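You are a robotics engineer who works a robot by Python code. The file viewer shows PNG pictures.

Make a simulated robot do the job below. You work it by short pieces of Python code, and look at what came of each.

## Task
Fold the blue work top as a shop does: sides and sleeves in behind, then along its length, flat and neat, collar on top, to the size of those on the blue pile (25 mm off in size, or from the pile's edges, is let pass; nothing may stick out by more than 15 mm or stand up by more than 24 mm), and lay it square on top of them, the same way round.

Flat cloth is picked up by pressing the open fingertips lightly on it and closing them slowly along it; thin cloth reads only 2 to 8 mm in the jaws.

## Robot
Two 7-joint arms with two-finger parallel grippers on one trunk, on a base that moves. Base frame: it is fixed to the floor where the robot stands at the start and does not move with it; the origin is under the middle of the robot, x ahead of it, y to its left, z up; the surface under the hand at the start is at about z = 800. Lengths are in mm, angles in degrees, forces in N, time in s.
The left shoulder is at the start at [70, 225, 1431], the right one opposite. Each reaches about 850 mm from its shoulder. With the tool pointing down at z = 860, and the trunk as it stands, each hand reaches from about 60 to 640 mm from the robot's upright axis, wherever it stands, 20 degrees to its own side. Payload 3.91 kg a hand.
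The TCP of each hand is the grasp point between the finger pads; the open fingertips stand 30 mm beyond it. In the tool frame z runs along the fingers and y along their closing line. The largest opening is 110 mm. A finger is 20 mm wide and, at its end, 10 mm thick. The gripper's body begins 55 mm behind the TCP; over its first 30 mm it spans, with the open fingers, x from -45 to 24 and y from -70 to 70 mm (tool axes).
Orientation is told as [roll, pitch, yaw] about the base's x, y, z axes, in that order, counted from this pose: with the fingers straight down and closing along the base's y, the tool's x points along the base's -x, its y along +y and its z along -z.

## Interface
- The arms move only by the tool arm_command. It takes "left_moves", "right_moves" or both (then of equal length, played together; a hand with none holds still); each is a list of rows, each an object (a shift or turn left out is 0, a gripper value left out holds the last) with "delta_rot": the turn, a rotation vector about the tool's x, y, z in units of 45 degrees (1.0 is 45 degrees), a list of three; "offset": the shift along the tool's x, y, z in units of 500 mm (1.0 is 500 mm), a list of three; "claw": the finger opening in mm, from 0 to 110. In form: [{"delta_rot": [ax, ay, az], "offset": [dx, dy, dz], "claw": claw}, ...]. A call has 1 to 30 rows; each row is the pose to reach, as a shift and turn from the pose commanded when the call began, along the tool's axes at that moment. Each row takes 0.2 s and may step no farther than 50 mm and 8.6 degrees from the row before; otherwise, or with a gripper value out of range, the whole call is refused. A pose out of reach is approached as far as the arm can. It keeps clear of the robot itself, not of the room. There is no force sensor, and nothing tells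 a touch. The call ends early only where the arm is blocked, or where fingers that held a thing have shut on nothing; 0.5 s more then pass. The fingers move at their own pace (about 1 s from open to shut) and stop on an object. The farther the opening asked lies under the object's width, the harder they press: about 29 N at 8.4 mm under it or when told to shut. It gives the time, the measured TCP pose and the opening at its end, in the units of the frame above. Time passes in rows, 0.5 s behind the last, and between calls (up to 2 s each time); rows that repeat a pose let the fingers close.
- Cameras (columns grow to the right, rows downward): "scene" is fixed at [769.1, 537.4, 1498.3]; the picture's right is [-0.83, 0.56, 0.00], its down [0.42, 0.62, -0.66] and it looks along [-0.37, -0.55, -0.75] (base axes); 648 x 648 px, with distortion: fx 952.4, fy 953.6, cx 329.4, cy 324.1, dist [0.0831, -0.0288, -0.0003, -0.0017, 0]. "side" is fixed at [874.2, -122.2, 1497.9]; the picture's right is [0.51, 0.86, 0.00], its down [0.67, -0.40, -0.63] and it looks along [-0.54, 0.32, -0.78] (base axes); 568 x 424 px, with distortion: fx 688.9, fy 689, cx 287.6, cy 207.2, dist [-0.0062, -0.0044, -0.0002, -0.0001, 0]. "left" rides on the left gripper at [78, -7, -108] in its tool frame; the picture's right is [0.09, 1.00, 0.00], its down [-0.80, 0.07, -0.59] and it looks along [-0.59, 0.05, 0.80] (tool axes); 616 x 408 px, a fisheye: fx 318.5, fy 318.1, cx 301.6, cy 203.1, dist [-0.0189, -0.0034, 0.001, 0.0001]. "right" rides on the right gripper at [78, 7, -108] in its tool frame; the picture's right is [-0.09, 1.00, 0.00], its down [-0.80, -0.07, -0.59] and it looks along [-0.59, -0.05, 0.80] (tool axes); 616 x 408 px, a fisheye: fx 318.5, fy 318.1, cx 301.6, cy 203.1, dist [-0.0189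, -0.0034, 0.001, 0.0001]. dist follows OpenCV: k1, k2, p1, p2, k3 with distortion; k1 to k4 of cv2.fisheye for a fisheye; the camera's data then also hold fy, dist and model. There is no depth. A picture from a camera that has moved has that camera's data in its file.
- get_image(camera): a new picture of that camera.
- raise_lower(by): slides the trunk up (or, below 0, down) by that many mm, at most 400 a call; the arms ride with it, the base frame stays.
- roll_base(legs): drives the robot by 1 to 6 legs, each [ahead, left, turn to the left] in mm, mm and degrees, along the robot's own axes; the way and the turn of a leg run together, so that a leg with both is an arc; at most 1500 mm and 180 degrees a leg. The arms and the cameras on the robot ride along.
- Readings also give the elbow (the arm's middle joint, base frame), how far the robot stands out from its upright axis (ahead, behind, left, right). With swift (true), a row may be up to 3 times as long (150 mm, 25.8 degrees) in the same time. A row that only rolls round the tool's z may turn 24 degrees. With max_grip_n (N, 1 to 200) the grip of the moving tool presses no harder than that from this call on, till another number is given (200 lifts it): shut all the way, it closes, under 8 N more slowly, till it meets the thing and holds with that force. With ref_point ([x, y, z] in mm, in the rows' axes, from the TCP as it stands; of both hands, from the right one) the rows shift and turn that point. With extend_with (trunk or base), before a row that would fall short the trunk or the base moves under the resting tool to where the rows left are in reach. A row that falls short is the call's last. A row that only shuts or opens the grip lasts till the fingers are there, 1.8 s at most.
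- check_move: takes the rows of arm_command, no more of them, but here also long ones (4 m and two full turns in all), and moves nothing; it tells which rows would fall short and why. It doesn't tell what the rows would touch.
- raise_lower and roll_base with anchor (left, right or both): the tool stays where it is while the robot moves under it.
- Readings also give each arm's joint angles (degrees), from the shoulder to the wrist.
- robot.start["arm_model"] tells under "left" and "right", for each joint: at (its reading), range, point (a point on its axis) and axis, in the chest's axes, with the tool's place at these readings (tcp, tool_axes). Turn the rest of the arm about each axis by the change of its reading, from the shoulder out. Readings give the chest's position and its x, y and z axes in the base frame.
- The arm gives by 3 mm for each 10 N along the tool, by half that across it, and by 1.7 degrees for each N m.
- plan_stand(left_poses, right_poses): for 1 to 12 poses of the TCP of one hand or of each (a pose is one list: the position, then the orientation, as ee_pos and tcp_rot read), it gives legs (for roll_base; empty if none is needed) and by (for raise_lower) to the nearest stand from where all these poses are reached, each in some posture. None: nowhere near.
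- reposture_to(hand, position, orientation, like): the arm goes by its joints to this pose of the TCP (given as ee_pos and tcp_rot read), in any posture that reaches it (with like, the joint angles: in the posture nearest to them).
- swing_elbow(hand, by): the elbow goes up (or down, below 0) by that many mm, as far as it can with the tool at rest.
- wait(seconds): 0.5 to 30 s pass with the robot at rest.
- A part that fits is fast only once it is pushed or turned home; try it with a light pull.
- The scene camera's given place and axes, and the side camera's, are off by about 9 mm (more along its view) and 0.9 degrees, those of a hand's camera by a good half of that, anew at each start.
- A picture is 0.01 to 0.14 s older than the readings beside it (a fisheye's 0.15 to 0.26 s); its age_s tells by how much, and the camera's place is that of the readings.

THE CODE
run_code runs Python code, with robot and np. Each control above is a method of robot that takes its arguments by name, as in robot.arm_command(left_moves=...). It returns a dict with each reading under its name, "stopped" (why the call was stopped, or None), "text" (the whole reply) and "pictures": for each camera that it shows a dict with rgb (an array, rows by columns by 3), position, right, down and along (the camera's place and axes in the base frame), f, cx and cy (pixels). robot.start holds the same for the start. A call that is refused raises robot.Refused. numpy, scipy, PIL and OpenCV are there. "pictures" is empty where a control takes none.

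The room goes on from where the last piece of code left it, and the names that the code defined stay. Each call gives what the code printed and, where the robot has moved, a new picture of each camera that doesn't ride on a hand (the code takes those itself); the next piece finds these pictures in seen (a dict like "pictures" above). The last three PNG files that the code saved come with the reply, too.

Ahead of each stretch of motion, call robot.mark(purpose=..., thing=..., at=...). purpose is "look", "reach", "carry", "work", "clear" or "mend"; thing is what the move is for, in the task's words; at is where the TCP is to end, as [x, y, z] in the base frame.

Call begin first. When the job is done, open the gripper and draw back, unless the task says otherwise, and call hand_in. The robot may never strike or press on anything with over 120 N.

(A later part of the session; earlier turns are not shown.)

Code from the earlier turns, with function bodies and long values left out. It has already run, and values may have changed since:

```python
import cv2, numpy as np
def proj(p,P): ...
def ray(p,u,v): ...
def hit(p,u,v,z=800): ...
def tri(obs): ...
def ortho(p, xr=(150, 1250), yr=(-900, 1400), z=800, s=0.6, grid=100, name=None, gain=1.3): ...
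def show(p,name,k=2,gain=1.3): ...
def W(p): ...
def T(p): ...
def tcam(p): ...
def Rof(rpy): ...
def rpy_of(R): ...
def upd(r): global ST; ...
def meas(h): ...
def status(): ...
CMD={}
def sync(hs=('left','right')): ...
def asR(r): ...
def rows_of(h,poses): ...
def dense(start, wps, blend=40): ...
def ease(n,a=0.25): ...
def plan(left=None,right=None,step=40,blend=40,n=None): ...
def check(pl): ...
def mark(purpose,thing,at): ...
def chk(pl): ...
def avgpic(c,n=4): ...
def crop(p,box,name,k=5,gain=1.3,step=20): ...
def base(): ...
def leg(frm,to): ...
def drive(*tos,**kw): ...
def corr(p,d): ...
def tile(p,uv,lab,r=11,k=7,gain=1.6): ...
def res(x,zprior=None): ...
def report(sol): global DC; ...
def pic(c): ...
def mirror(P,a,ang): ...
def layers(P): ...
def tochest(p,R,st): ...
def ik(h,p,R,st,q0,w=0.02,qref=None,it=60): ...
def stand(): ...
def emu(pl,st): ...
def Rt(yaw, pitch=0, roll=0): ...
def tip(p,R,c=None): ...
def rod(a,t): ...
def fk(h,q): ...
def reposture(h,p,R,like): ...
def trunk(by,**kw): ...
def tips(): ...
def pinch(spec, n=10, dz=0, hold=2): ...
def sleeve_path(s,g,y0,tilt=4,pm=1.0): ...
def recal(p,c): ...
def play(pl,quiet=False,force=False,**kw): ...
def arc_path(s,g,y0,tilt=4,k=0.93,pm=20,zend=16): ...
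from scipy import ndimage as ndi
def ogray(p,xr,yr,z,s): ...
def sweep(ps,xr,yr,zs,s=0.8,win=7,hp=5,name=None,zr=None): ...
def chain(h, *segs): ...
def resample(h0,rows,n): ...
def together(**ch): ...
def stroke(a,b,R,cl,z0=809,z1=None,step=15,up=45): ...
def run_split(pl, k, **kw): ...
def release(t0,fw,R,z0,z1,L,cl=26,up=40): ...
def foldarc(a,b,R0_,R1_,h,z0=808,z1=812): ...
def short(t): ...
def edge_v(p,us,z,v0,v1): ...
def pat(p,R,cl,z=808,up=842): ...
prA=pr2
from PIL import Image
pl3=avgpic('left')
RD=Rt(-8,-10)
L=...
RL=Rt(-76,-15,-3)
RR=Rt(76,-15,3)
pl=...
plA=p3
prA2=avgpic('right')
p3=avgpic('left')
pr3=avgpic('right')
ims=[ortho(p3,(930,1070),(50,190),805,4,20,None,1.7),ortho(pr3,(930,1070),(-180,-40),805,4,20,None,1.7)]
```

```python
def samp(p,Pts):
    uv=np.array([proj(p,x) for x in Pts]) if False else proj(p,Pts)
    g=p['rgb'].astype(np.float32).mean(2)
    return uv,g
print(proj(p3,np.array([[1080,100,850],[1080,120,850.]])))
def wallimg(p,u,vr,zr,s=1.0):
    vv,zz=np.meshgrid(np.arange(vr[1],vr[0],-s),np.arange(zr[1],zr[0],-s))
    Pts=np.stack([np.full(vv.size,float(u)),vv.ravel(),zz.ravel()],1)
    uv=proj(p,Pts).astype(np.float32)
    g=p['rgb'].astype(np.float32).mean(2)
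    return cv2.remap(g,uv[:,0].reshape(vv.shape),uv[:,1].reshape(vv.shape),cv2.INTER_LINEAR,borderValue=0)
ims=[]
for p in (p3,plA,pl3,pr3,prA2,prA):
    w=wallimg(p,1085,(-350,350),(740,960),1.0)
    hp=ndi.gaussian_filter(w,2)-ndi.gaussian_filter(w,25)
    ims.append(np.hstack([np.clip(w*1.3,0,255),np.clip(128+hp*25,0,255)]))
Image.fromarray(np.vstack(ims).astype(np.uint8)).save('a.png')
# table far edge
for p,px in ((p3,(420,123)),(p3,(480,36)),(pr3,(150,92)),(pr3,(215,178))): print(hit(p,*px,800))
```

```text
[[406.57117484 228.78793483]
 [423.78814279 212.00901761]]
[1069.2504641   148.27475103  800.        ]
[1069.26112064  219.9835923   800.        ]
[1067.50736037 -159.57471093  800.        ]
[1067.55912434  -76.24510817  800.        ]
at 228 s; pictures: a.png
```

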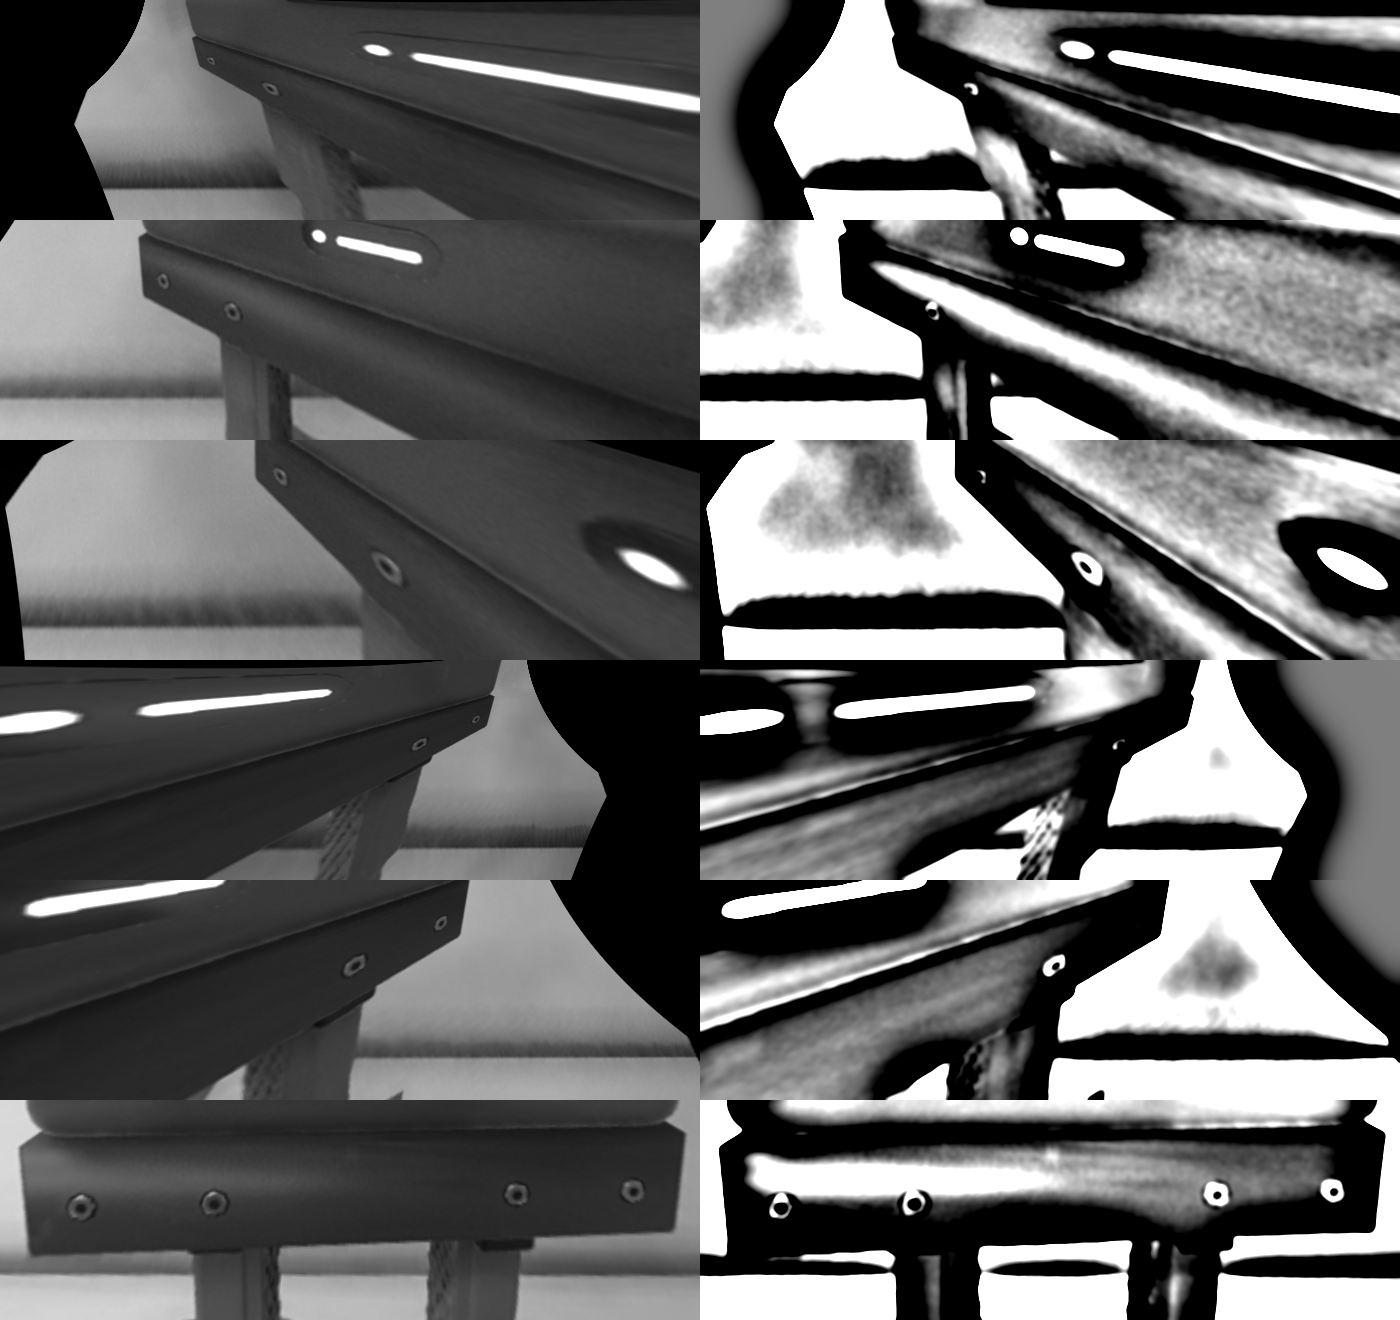

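```python
mark('reach','shoulders of the blue work top',(988,124,834))
RL=Rt(-76,-15,-2.5); RR=Rt(76,-15,2.5)
pl=plan(left=[tip((1004,129,822),RL,36),tip((1004,129,804),RL,36)],right=[tip((994,-120,822),RR,36),tip((994,-120,804),RR,36)],step=12,blend=6)
print(chk(pl))
play(pl); tips()
pB=avgpic('left'); prB=avgpic('right')
play(pinch({'left':-1,'right':+1},n=8,hold=2)); tips()
p3=avgpic('left'); pr3=avgpic('right')
def cr_(p): return np.clip(p['rgb'][20:230,170:450].astype(float)*1.6,0,255).astype(np.uint8)
Image.fromarray(np.vstack([np.hstack([cr_(pB),cr_(prB)]),np.hstack([cr_(p3),cr_(pr3)])])).resize((1400,1050),Image.LANCZOS).save('a.png')
```

```text
every row is in reach
left [1002.7  136.5  834.6] [ -2.5 -15.3 -75.9] grip 36.4 q [83.8, 6.3, -131.0, 34.8, -43.8, 39.0, 60.9] elbow [ 713.  255. 1208.]
right [ 993.3 -128.   835.1] [  2.5 -14.9  75.9] grip 35.9 q [81.5, 10.0, -118.6, 34.9, -54.3, 30.7, 49.4] elbow [ 710. -248. 1200.]
t 229.2 base [348.6  11.2] 0.1 chest z 1253.4 stopped None
left tip [1003.4  128.5  805.7] cmd err [-0.7 -0.3  1.6] grip 36.4
right tip [ 993.9 -120.3  806.1] cmd err [-0.1 -0.2  2.1] grip 35.9
left [987.  133.8 835.1] [ -2.4 -15.3 -76.1] grip 0.0 q [85.6, 10.7, -127.6, 43.9, -44.7, 33.1, 61.4] elbow [ 713.  276. 1218.]
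right [ 977.1 -124.1  835.9] [  2.5 -15.3  76.2] grip 2.6 q [82.3, 15.3, -114.9, 44.8, -54.4, 24.9, 51.0] elbow [ 707. -275. 1206.]
t 232.3 base [348.6  11.2] 0.1 chest z 1253.3 stopped None
left tip [987.6 125.8 806.2] cmd err [-1.4  0.5  1.5] grip 0.0
right tip [ 977.7 -116.1  807. ] cmd err [-1.3  0.2  2.3] grip 2.6
at 232 s; pictures: scene, side, a.png
```

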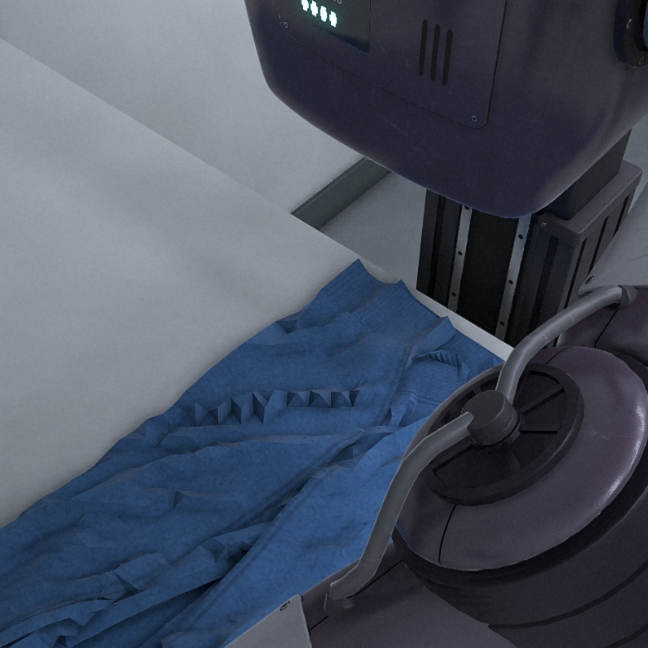

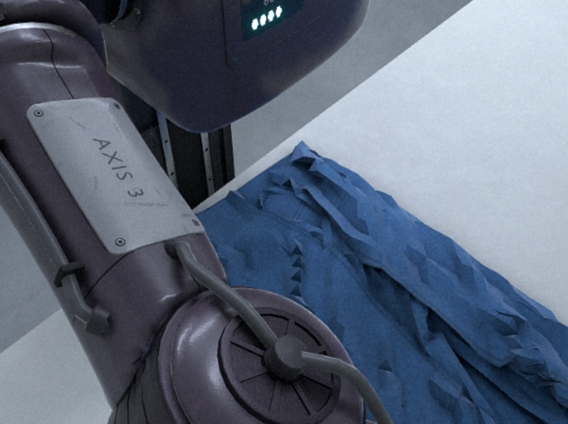

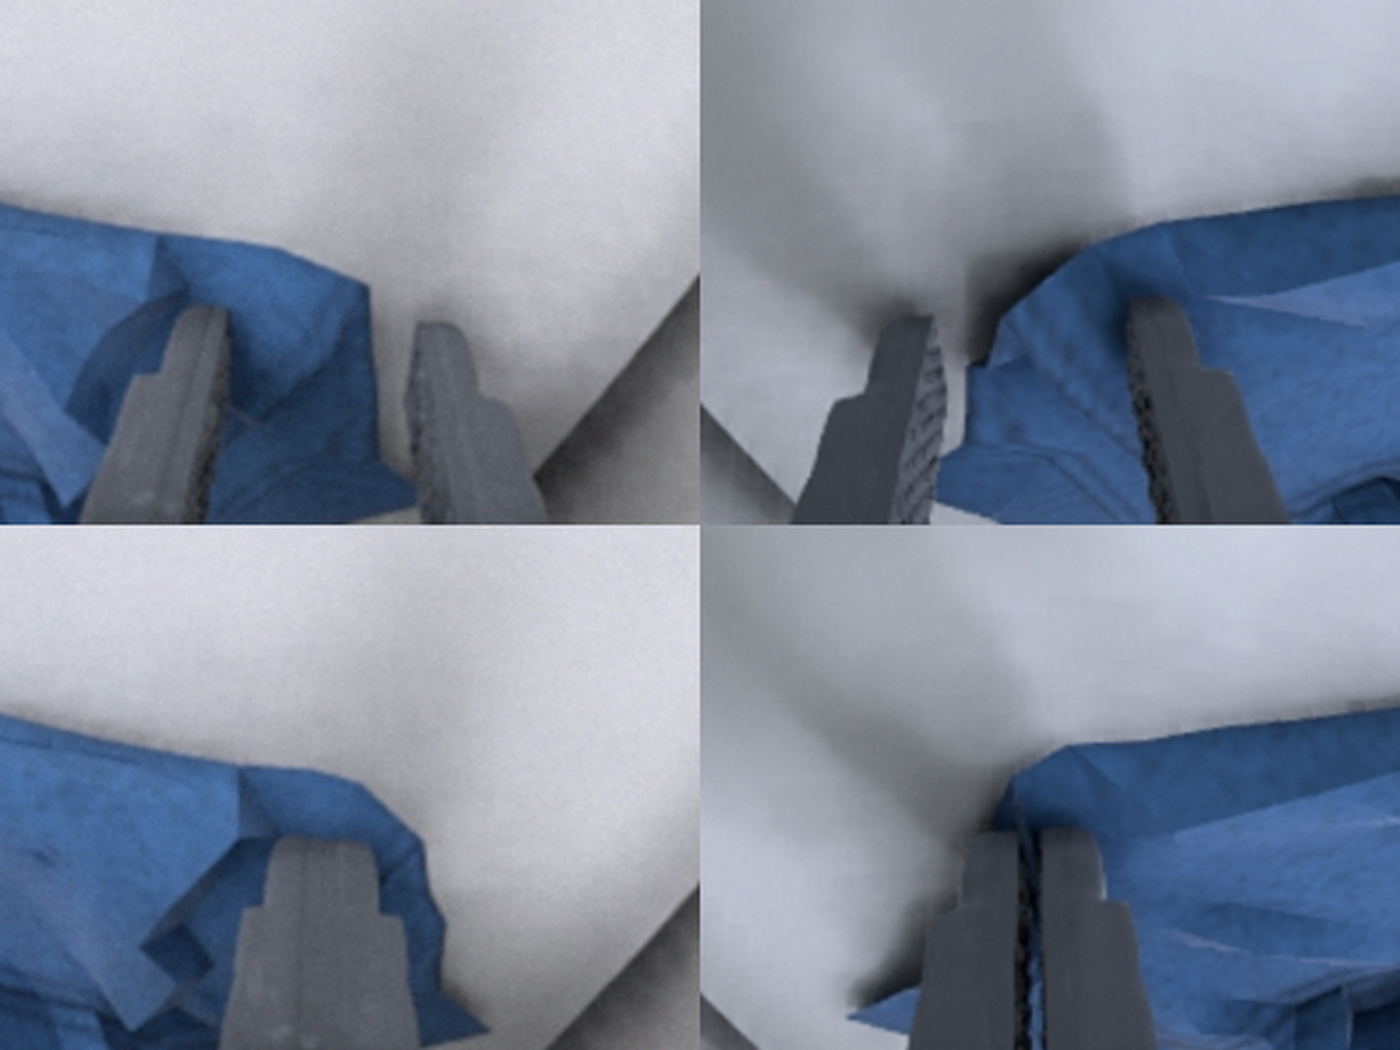

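```python
mark('mend','left shoulder of the blue work top',(985,126,833))
RL2=Rt(-76,-13,-5.5)
pl=together(left=chain('left',('go',[tip((990,127,818),RL2,14),tip((1000,129.5,818),RL2,36)],6),('go',[tip((1001,129.5,802.5),RL2,36)],6)))
print(chk(pl))
play(pl); tips()
pB=avgpic('left')
ortho(pB,(950,1050),(80,180),804,7,10,'a.png',1.7)
crop(pB,(170,20,450,230),'b.png',4,1.6)
a_=pinch({'left':-1},n=10,dz=-2,hold=2)
print(type(a_), a_.keys() if isinstance(a_,dict) else len(a_))
x=a_['left'] if isinstance(a_,dict) else a_
for w in x: print(np.round(w[0],1),w[2])
```

```text
every row is in reach
left [1002.1  136.8  833.7] [ -5.3 -13.  -75.9] grip 36.1 q [81.4, 0.3, -138.0, 24.8, -44.8, 48.5, 61.3] elbow [ 711.  225. 1194.]
right [ 976.9 -124.2  835.9] [  2.5 -15.4  76.2] grip 2.6 q [82.3, 15.3, -114.9, 44.8, -54.4, 24.9, 51.0] elbow [ 707. -275. 1206.]
t 234.8 base [348.6  11.2] 0.1 chest z 1253.3 stopped None
left tip [1001.   129.6  804.6] cmd err [-0.1  0.1  2.1] grip 36.1
right tip [ 977.6 -116.1  807. ] cmd err [-1.4  0.1  2.3] grip 2.6
<class 'dict'> dict_keys(['left'])
[1000.4  136.3  830.8] 32.4
[998.7 135.9 829.9] 28.8
[996.9 135.5 830.1] 25.2
[995.2 135.1 830.3] 21.599999999999998
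[993.4 134.7 830.4] 18.0
[991.7 134.3 830.6] 14.4
[989.9 133.9 830.8] 10.8
[988.2 133.5 830.9] 7.199999999999998
[987.1 133.3 831. ] 3.599999999999999
[987.1 133.3 831. ] 0.0
[987.1 133.3 831. ] 0.0
[987.1 133.3 831. ] 0.0
at 235 s; pictures: scene, side, a.png, b.png
```

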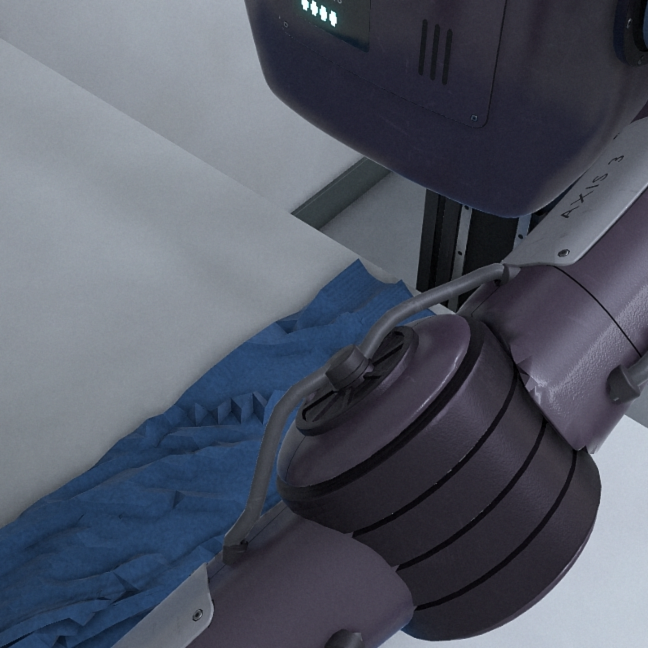

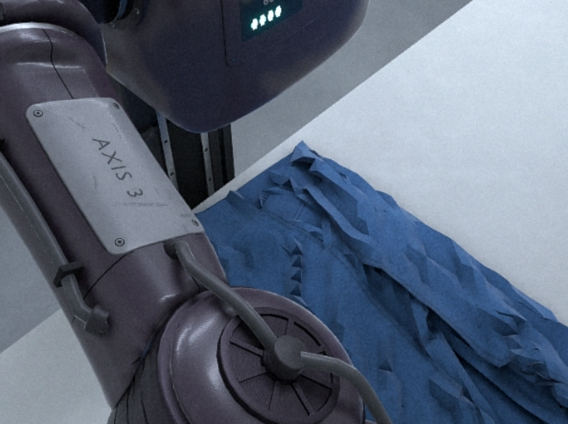

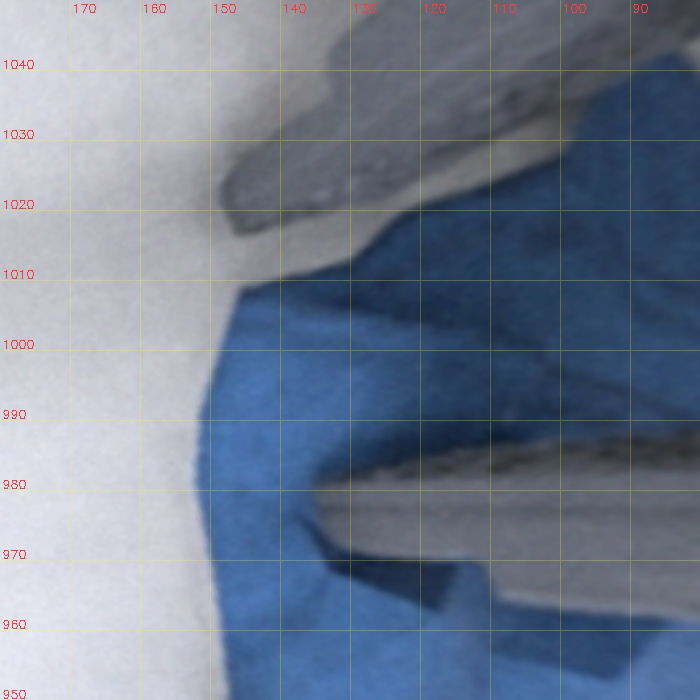

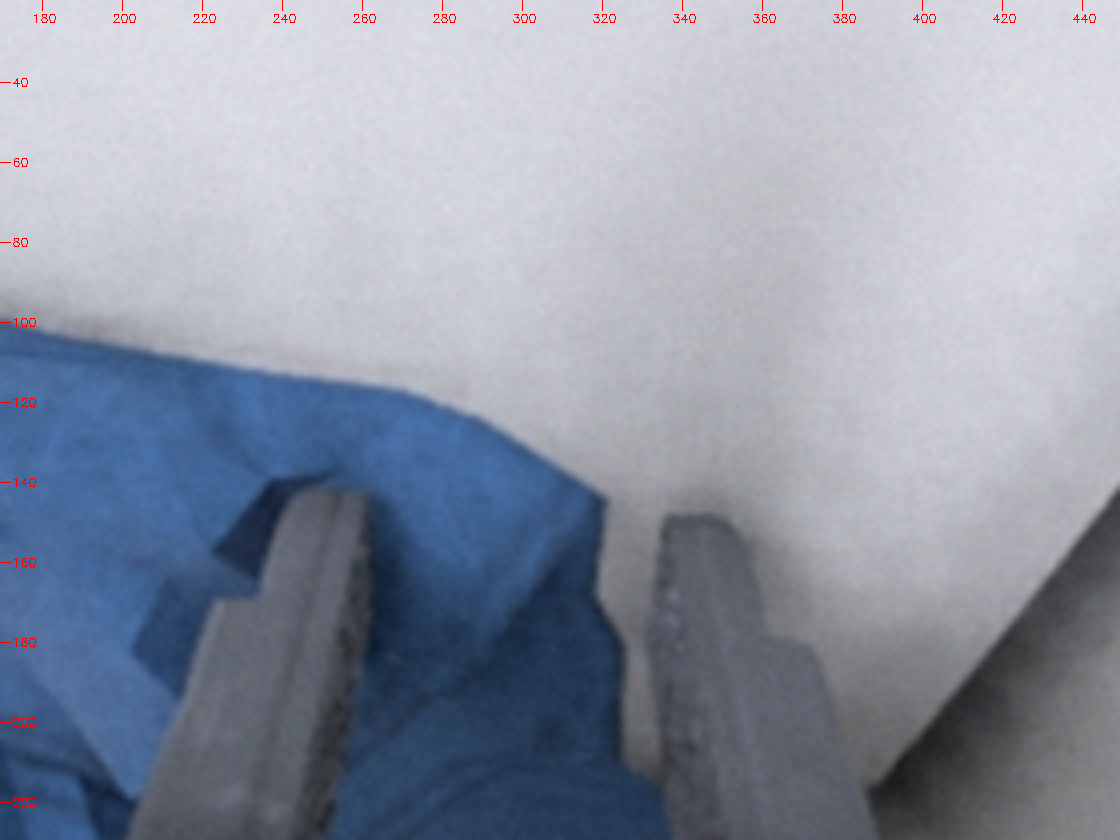

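```python
play(pinch({'left':-1},n=10,dz=-2.5,hold=2)); tips()
p3=avgpic('left')
crop(p3,(170,20,450,230),'b.png',4,1.6)
```

```text
left [988.  133.8 834.4] [ -4.8 -13.2 -75.8] grip 0.0 q [84.3, 5.8, -130.8, 36.1, -47.5, 39.2, 60.1] elbow [ 714.  252. 1211.]
right [ 977.1 -124.1  835.8] [  2.5 -15.4  76.2] grip 2.6 q [82.3, 15.2, -114.9, 44.7, -54.4, 24.9, 51.0] elbow [ 707. -274. 1205.]
t 242.1 base [348.6  11.2] 0.1 chest z 1253.3 stopped None
left tip [987.2 126.6 805.3] cmd err [0.9 0.5 3.9] grip 0.0
right tip [ 977.7 -116.1  806.9] cmd err [-1.3  0.2  2.2] grip 2.6
at 242 s; pictures: scene, side, b.png
```

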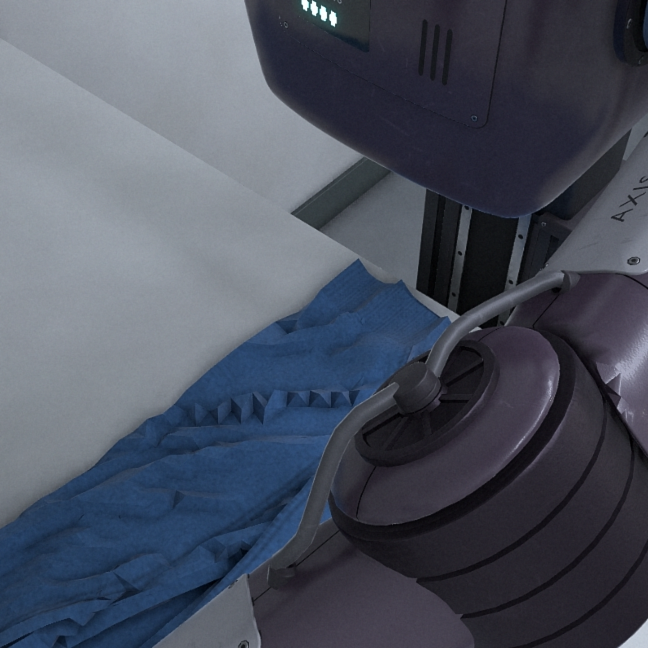

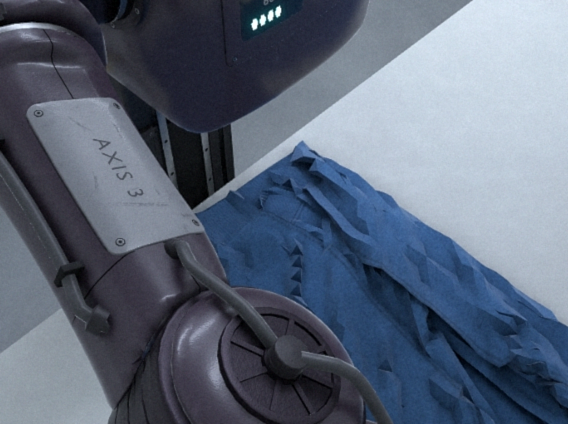

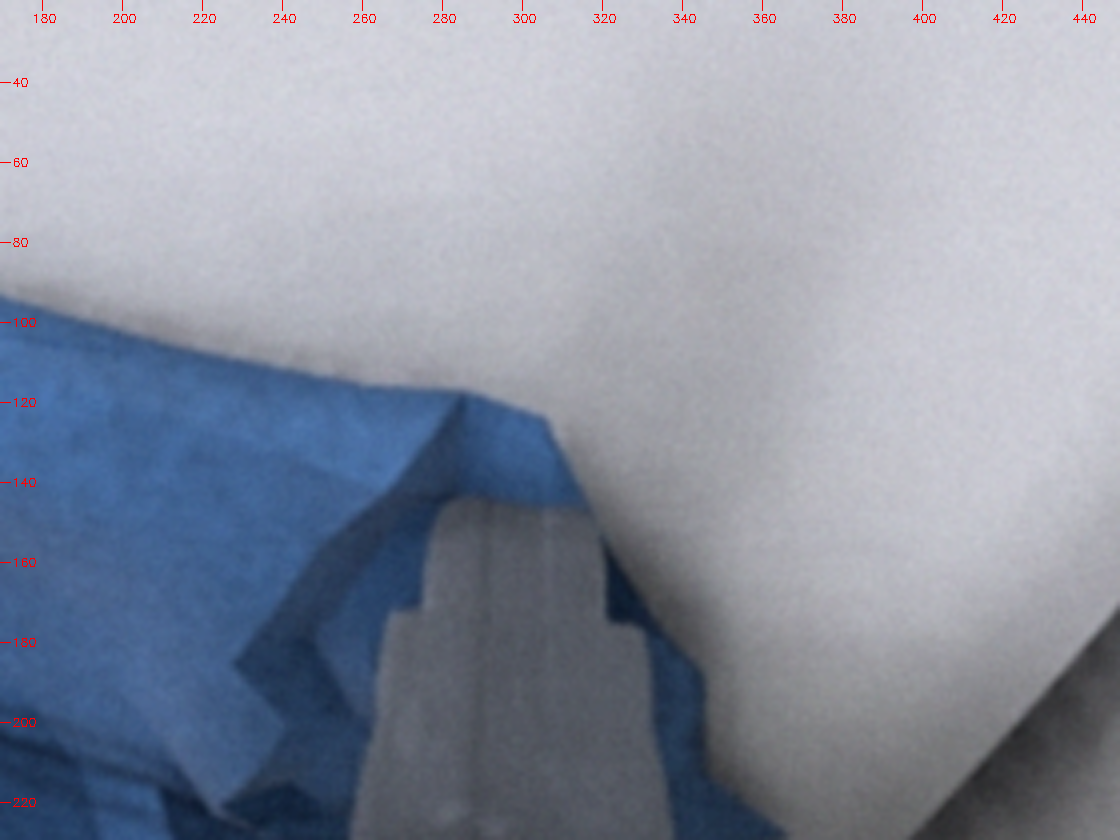

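```python
mark('mend','left shoulder of the blue work top',(985,126,855))
RL3=Rt(-78,-8,-2)
pl=together(left=chain('left',('go',[tip((987,126,822),RL3,10),tip((986,126,826),RL3,56)],7)))
print(chk(pl))
play(pl); tips()
pB=avgpic('left')
ortho(pB,(920,1060),(60,180),806,6,10,'a.png',1.7)
crop(pB,(150,0,470,240),'b.png',3.5,1.6)
```

```text
every row is in reach
left [985.1 130.7 856.3] [ -1.7  -8.  -78.1] grip 56.1 q [88.0, 6.2, -127.6, 41.7, -54.5, 31.4, 57.9] elbow [ 716.  253. 1230.]
right [ 977.1 -124.   835.8] [  2.5 -15.4  76.2] grip 2.6 q [82.4, 15.4, -114.8, 45.0, -54.5, 24.9, 51.0] elbow [ 707. -275. 1205.]
t 244.0 base [348.6  11.2] 0.1 chest z 1252.2 stopped None
left tip [985.1 126.4 826.6] cmd err [-1.1  0.4  0.6] grip 56.1
right tip [ 977.7 -116.   806.9] cmd err [-1.2  0.3  2.2] grip 2.6
at 244 s; pictures: scene, side, a.png, b.png
```

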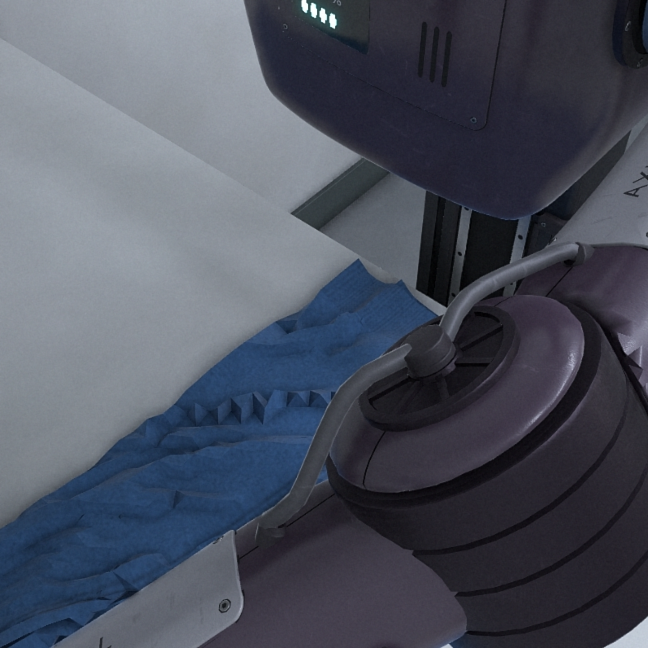

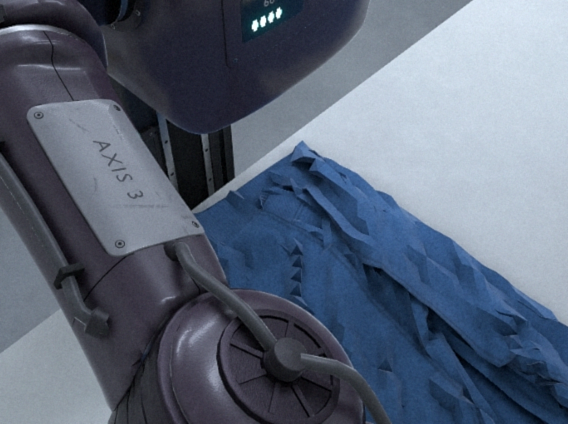

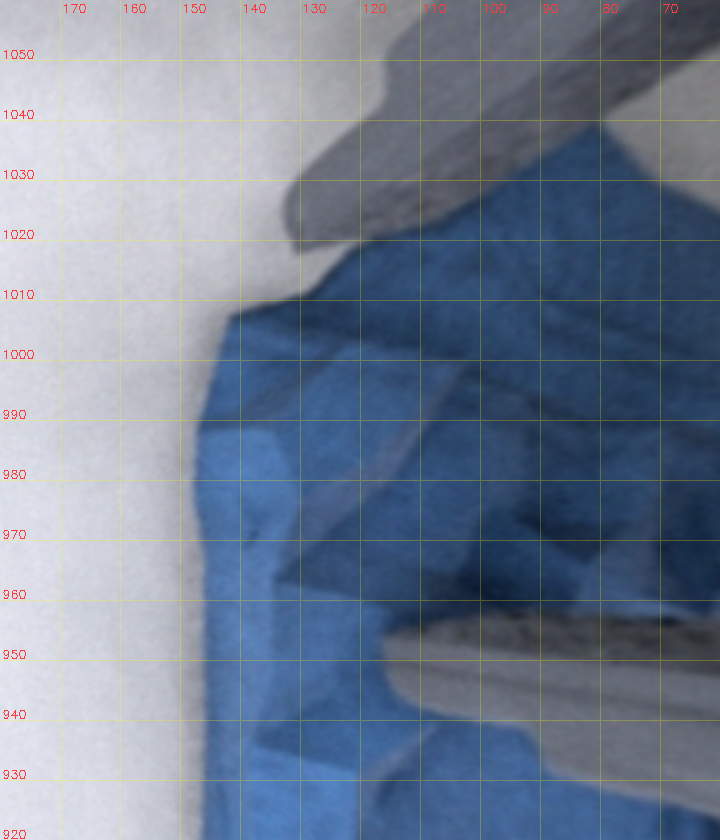

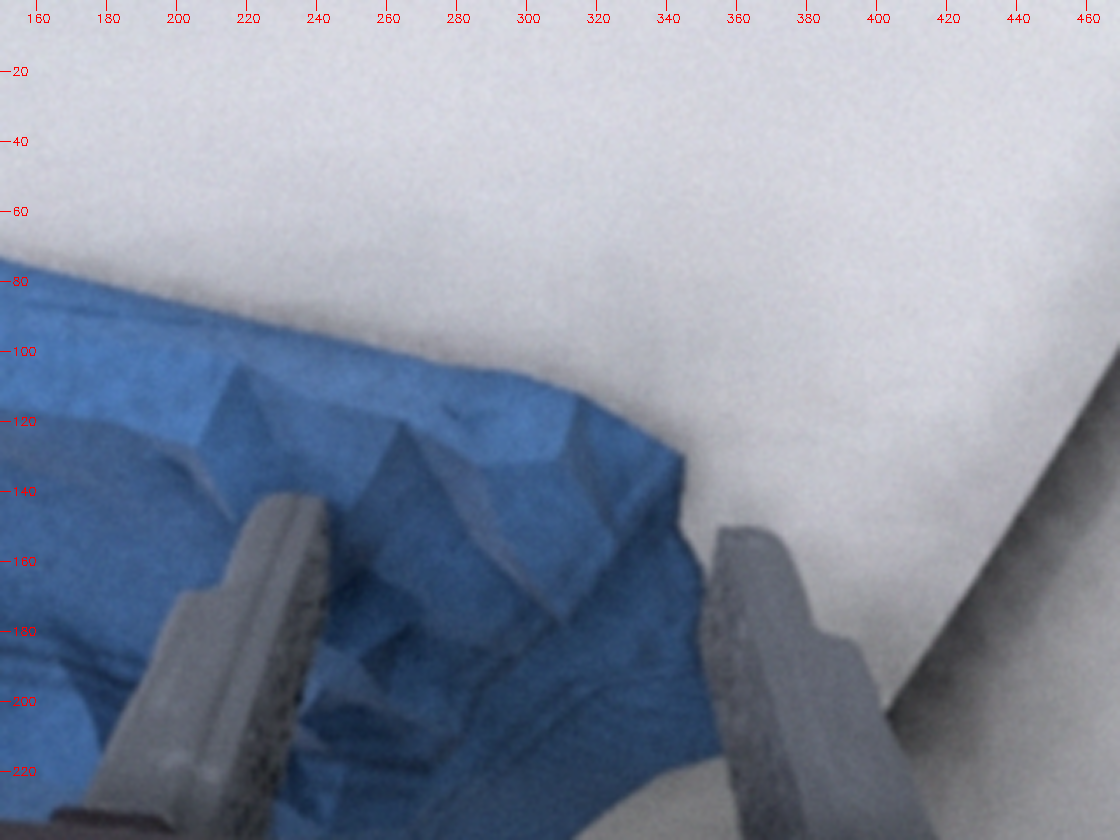

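```python
RL4=Rt(-80,-5,-2.5)
pl=plan(left=[tip((989,129,801.8),RL4,50)],step=8)
print(chk(pl))
play(pl); tips()
pB=avgpic('left')
play(pinch({'left':-1},n=12,dz=-0.5,hold=2)); tips()
p3=avgpic('left')
Image.fromarray(np.hstack([cr_(pB),cr_(p3)])).resize((1400,525),Image.LANCZOS).save('a.png')
```

```text
every row is in reach
left [989.7 131.4 833.5] [ -2.4  -5.  -79.9] grip 50.3 q [83.1, -1.9, -135.7, 28.4, -53.9, 39.1, 55.7] elbow [ 712.  213. 1202.]
right [ 977.  -124.2  835.8] [  2.5 -15.4  76.2] grip 2.6 q [82.4, 15.4, -114.8, 44.9, -54.4, 24.9, 51.0] elbow [ 707. -275. 1205.]
t 245.2 base [348.6  11.2] 0.1 chest z 1252.2 stopped None
left tip [989.  128.6 803.6] cmd err [-0.1 -0.4  1.8] grip 50.3
right tip [ 977.7 -116.2  806.9] cmd err [-1.3  0.1  2.2] grip 2.6
left [967.9 127.9 834.3] [ -2.3  -4.9 -80.2] grip 5.4 q [86.3, 4.9, -128.5, 42.6, -55.4, 29.0, 57.1] elbow [ 715.  246. 1220.]
right [ 977.1 -124.1  835.8] [  2.5 -15.4  76.2] grip 2.6 q [82.4, 15.3, -114.8, 44.9, -54.5, 24.9, 51.0] elbow [ 707. -275. 1205.]
t 253.0 base [348.6  11.2] 0.1 chest z 1252.2 stopped None
left tip [967.1 125.2 804.4] cmd err [ 0.2 -0.   2.2] grip 5.4
right tip [ 977.7 -116.1  806.9] cmd err [-1.3  0.2  2.2] grip 2.6
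at 253 s; pictures: scene, side, a.png
```

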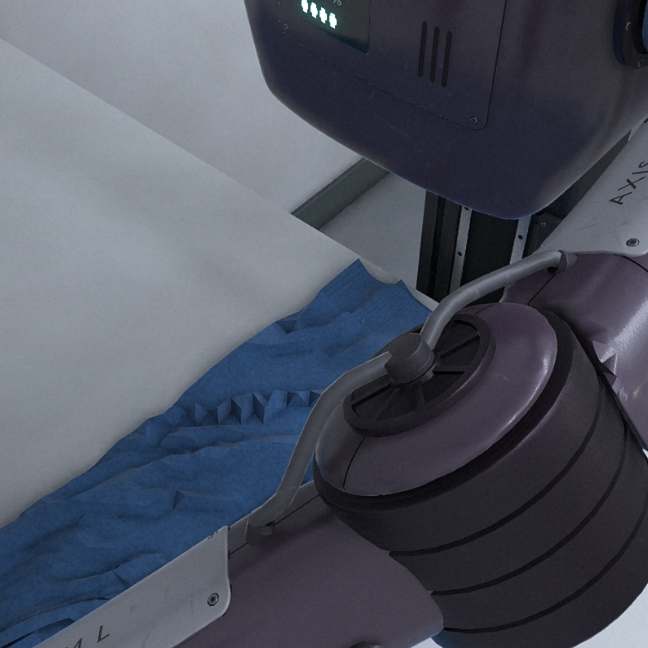

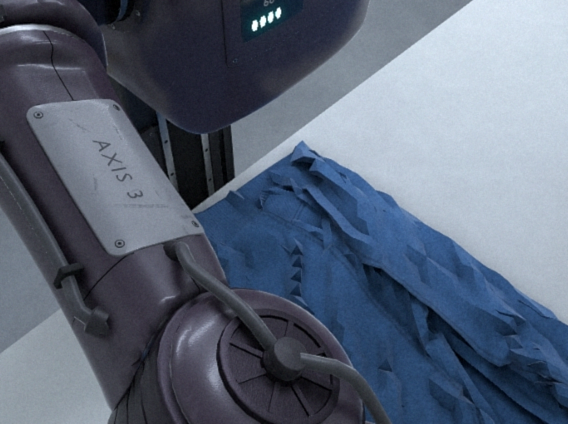

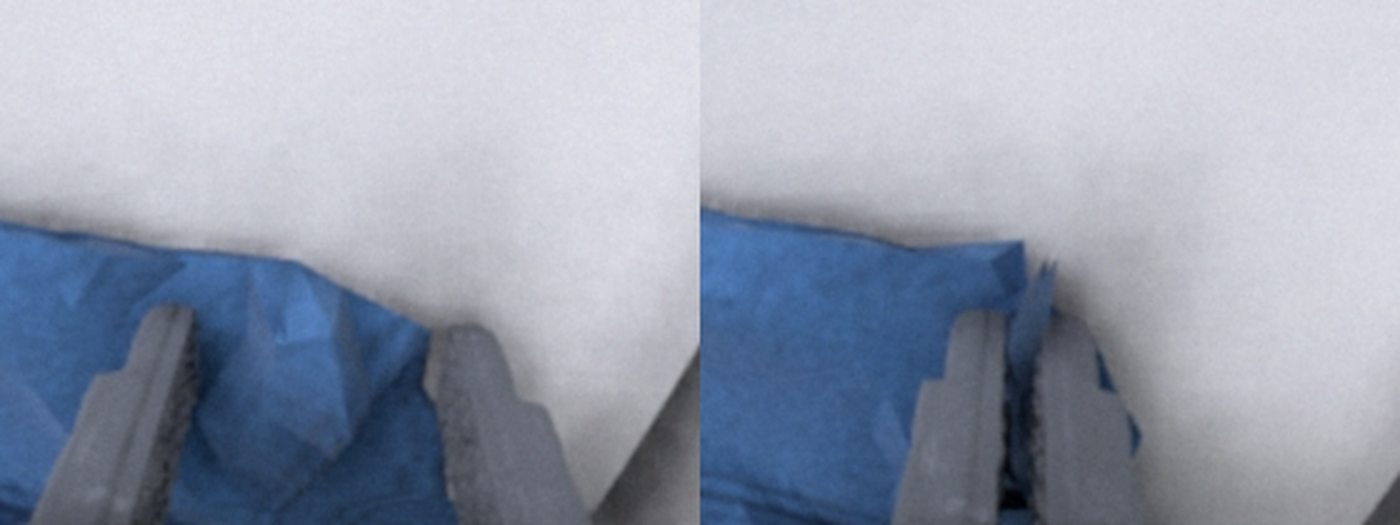

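```python
def foldwp(u,z,f,roll,lean):
    # f: 0 at the start, 1 at the end
    cv=4.5+22.5*f; du=-5+16.5*f
    return tip((u+du,cv+121.5,z),Rt(-80-6*f,-lean,roll)), tip((u-du,cv-121.5,z),Rt(76+10*f,-lean,-roll))
S1=[(962,828,0.0,0,8),(900,890,0.05,8,8),(765,1020,0.2,22,5)]
S2=[(700,1085,0.35,28,3),(655,1102,0.45,30,2),(540,990,0.7,25,0),(440,880,0.93,18,0),(404,832,1,15,0)]
w1=[foldwp(*a) for a in S1]; w2=[foldwp(*a) for a in S2]
pl1=plan(left=[a for a,b in w1],right=[b for a,b in w1],step=28,blend=30)
print(chk(pl1))
qL=np.array([86.3, 4.9, -128.5, 42.6, -55.4, 29.0, 57.1]); qR=np.array([82.4, 15.3, -114.8, 44.9, -54.5, 24.9, 51.0])
for a,b in w1:
    qL,e,_=ik('left',a[0],a[1],(348.6,11,0,1252),qL); print('s1',np.round(qL),np.round(e,1))
for B in (60,20):
  q=qL.copy()
  for a,b in [w1[-1]]+w2:
    q,e,P=ik('left',a[0],a[1],(B,25,0,1252),q); print(B,np.round(q),np.round(e,1),np.round(P[3]),np.round(P[4]))
```

```text
every row is in reach
s1 [  90.   14. -122.   58.  -54.   21.   60.] 0.0
s1 [  99.   30. -117.   92.  -57.    2.   72.] 0.0
s1 [ 118.   40. -108.  135.  -75.   -7.  104.] 0.0
60 [ 106.   14. -115.   62.  -63.    8.   61.] 0.0 [ 421.  305. 1329.] [ 643.  130. 1289.]
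60 [ 116.   24. -111.   86.  -69.   -1.   71.] 0.0 [ 391.  355. 1372.] [ 562.  129. 1345.]
60 [ 120.   28. -109.   99.  -73.   -3.   77.] 0.0 [ 375.  376. 1385.] [ 514.  128. 1359.]
60 [ 113.   33. -113.  120.  -72.  -14.   91.] 0.0 [ 381.  397. 1347.] [ 439.  130. 1263.]
60 [ 100.   32. -121.  128.  -66.  -26.   96.] 0.0 [ 397.  395. 1290.] [ 393.  139. 1163.]
60 [  94.   31. -126.  126.  -61.  -31.   95.] 0.0 [ 402.  389. 1259.] [ 380.  143. 1116.]
20 [ 103.    5. -118.   43.  -62.   15.   54.] 0.0 [ 390.  260. 1313.] [ 639.  123. 1285.]
20 [ 114.   19. -112.   75.  -68.    2.   65.] 0.0 [ 362.  332. 1365.] [ 560.  127. 1344.]
20 [ 118.   25. -110.   88.  -71.   -2.   71.] 0.0 [ 346.  359. 1379.] [ 512.  127. 1358.]
20 [ 111.   31. -113.  112.  -70.  -12.   84.] 0.0 [ 346.  391. 1342.] [ 438.  132. 1262.]
20 [ 100.   33. -120.  121.  -64.  -23.   89.] 0.0 [ 355.  398. 1288.] [ 389.  143. 1164.]
20 [  94.   32. -124.  120.  -60.  -27.   88.] 0.0 [ 360.  394. 1260.] [ 374.  147. 1118.]
at 253 s; pictures: scene, side
```

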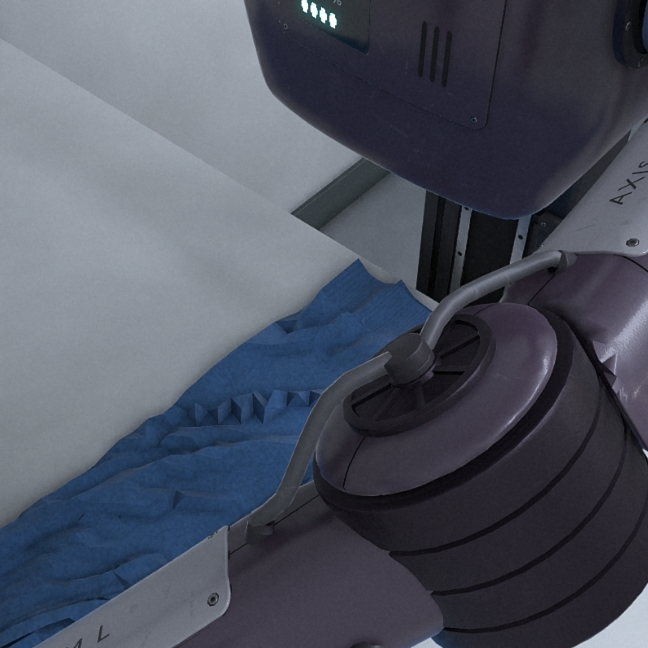

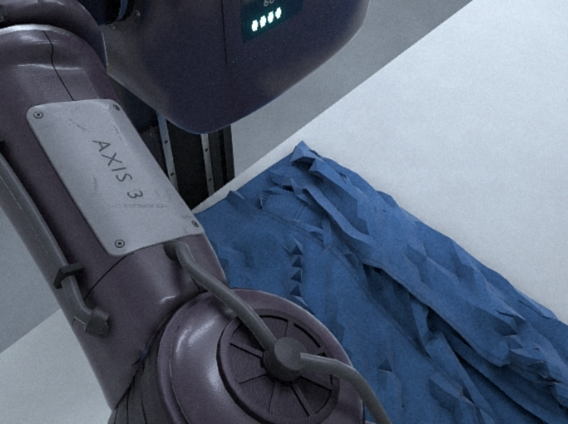

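```python
mark('work','length fold of the blue work top',(760,130,1048))
pl=plan(left=[a for a,b in w1[:2]],right=[b for a,b in w1[:2]],step=22,blend=20)
play(pl); tips()
p3=avgpic('left'); pr3=avgpic('right')
Image.fromarray(np.vstack([np.clip(p['rgb'][:280].astype(float)*1.5,0,255).astype(np.uint8) for p in (p3,pr3)])).resize((1232,1120),Image.LANCZOS).save('a.png')
```

```text
left [889.1 130.5 920.3] [  8.2  -7.9 -80.3] grip 5.2 q [99.6, 30.5, -117.1, 92.3, -57.3, 1.9, 72.4] elbow [ 682.  373. 1288.]
right [ 898.3 -118.9  919.4] [-8.  -8.1 76.5] grip 2.4 q [95.6, 32.4, -111.5, 89.7, -61.1, -0.4, 71.6] elbow [ 679. -359. 1270.]
t 255.6 base [348.6  11.2] 0.1 chest z 1252.1 stopped None
left tip [894.  127.2 890.9] cmd err [-1.9  0.   0.9] grip 5.2
right tip [ 903.4 -115.8  890. ] cmd err [-0.8  0.1 -0. ] grip 2.4
at 256 s; pictures: scene, side, a.png
```

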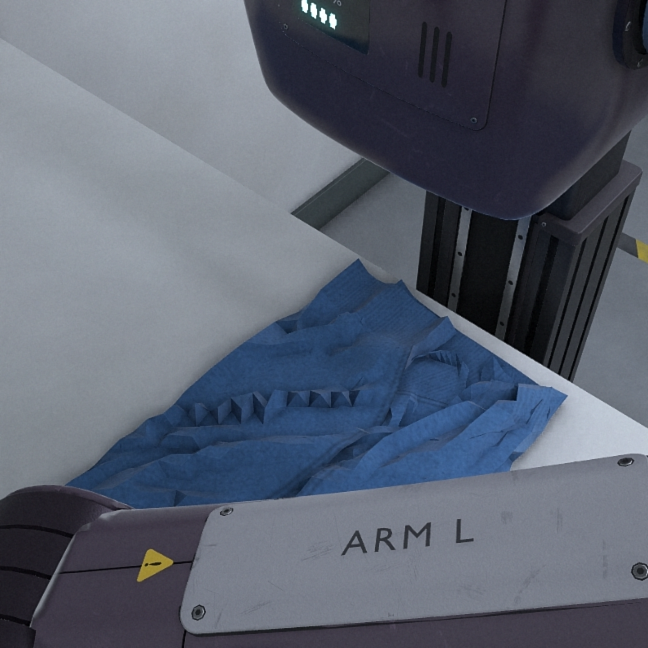

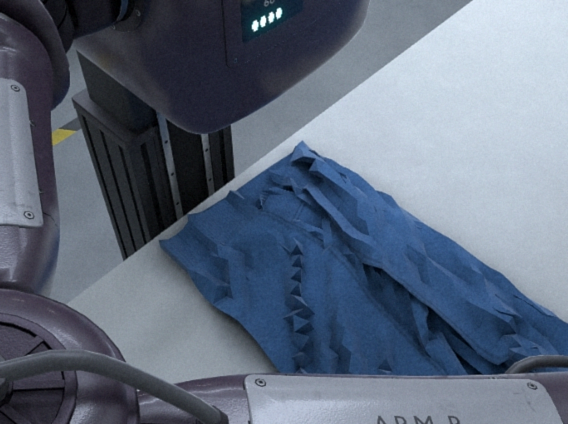

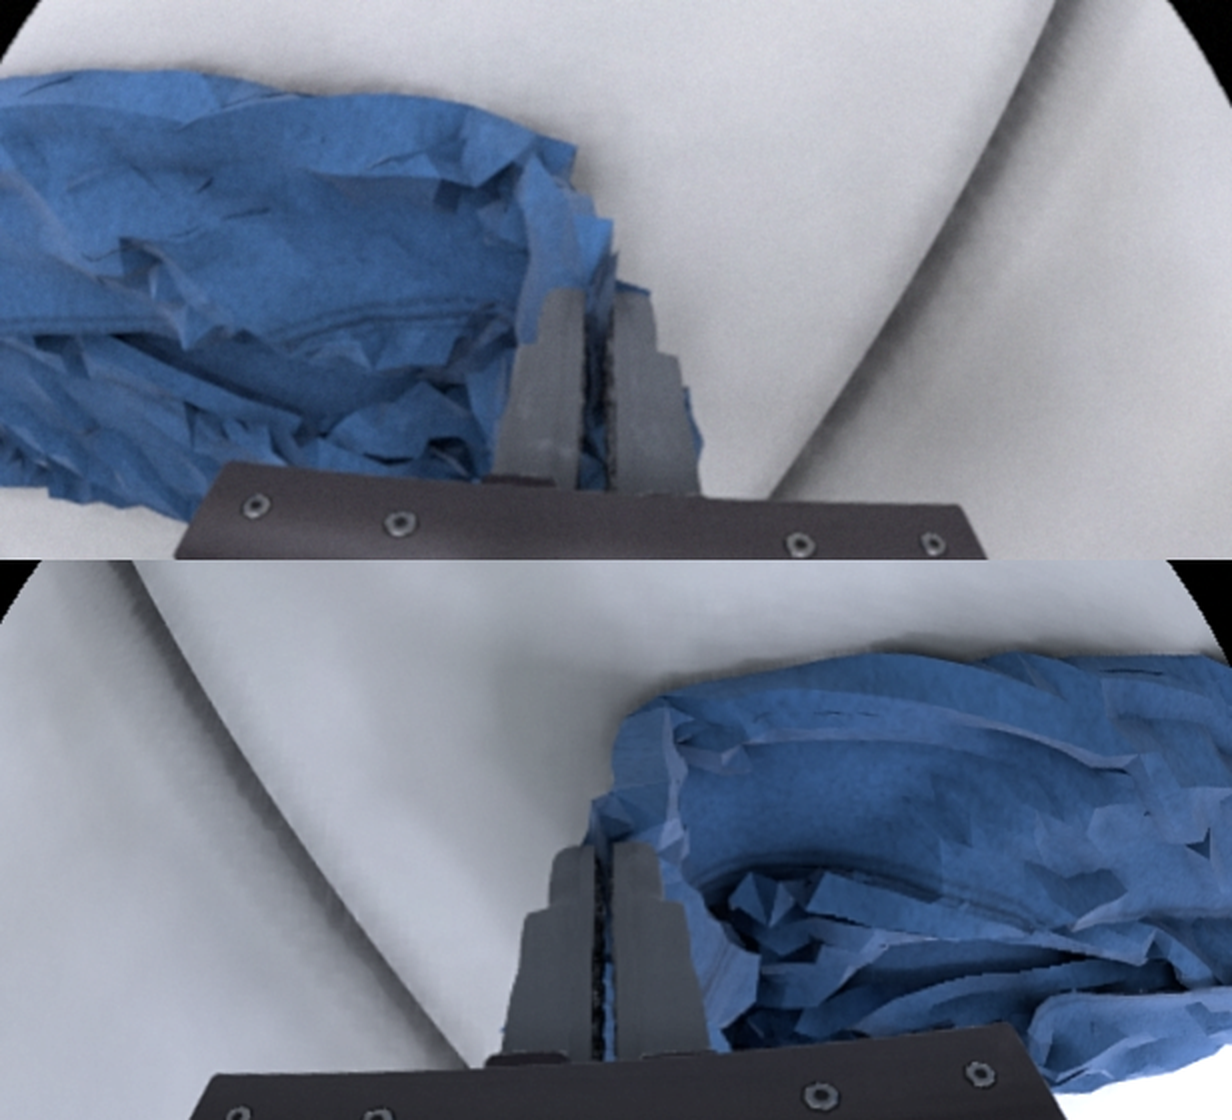

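```python
pl=plan(left=[w1[2][0]],right=[w1[2][1]],step=28)
play(pl); tips()
keep={h:[CMD[h][0].copy(),CMD[h][1],CMD[h][2]] for h in ('left','right')}
drive((45,25,0),anchor='both')
sync(['left','right'])
for h in keep: CMD[h][2]=keep[h][2]; print(h,np.round(CMD[h][0]-keep[h][0],1),CMD[h][2])
tips()
p3=avgpic('left'); pr3=avgpic('right')
Image.fromarray(np.vstack([np.clip(p['rgb'][:280].astype(float)*1.5,0,255).astype(np.uint8) for p in (p3,pr3)])).resize((1232,1120),Image.LANCZOS).save('a.png')
```

```text
left [ 750.5  131.6 1047.8] [ 21.9  -5.2 -81.1] grip 5.1 q [121.5, 39.2, -111.4, 135.3, -72.6, -6.3, 104.1] elbow [ 629.  411. 1374.]
right [ 754.3 -112.7 1047.4] [-22.2  -5.1  78.2] grip 2.4 q [122.4, 38.4, -112.7, 134.7, -72.6, -6.3, 106.7] elbow [ 629. -386. 1378.]
t 258.2 base [348.6  11.2] 0.1 chest z 1252.4 stopped None
left tip [ 762.   130.9 1020.1] cmd err [-1.3  0.5  0.1] grip 5.1
right tip [ 765.9 -112.6 1019.7] cmd err [-0.9 -0.1 -0.3] grip 2.4
left [ 752.1  132.5 1047.7] [ 22.1  -4.9 -81.1] grip 5.1 q [107.1, 10.9, -118.3, 56.4, -61.1, 11.6, 59.8] elbow [ 401.  291. 1331.]
right [ 756.2 -110.8 1047.1] [-22.   -5.   78.2] grip 2.4 q [108.3, 13.4, -121.2, 57.4, -59.7, 12.8, 61.5] elbow [ 398. -252. 1336.]
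t 265.0 base [44.7 29.3] 0.0 chest z 1252.4 stopped None
left [ 0.3  1.4 -0. ] 0.0
right [ 1.   1.7 -0.6] 0.0
left tip [ 763.7  132.  1020. ] cmd err [0. 0. 0.] grip 5.1
right tip [ 767.7 -110.7 1019.4] cmd err [0. 0. 0.] grip 2.4
at 266 s; pictures: scene, side, a.png
```

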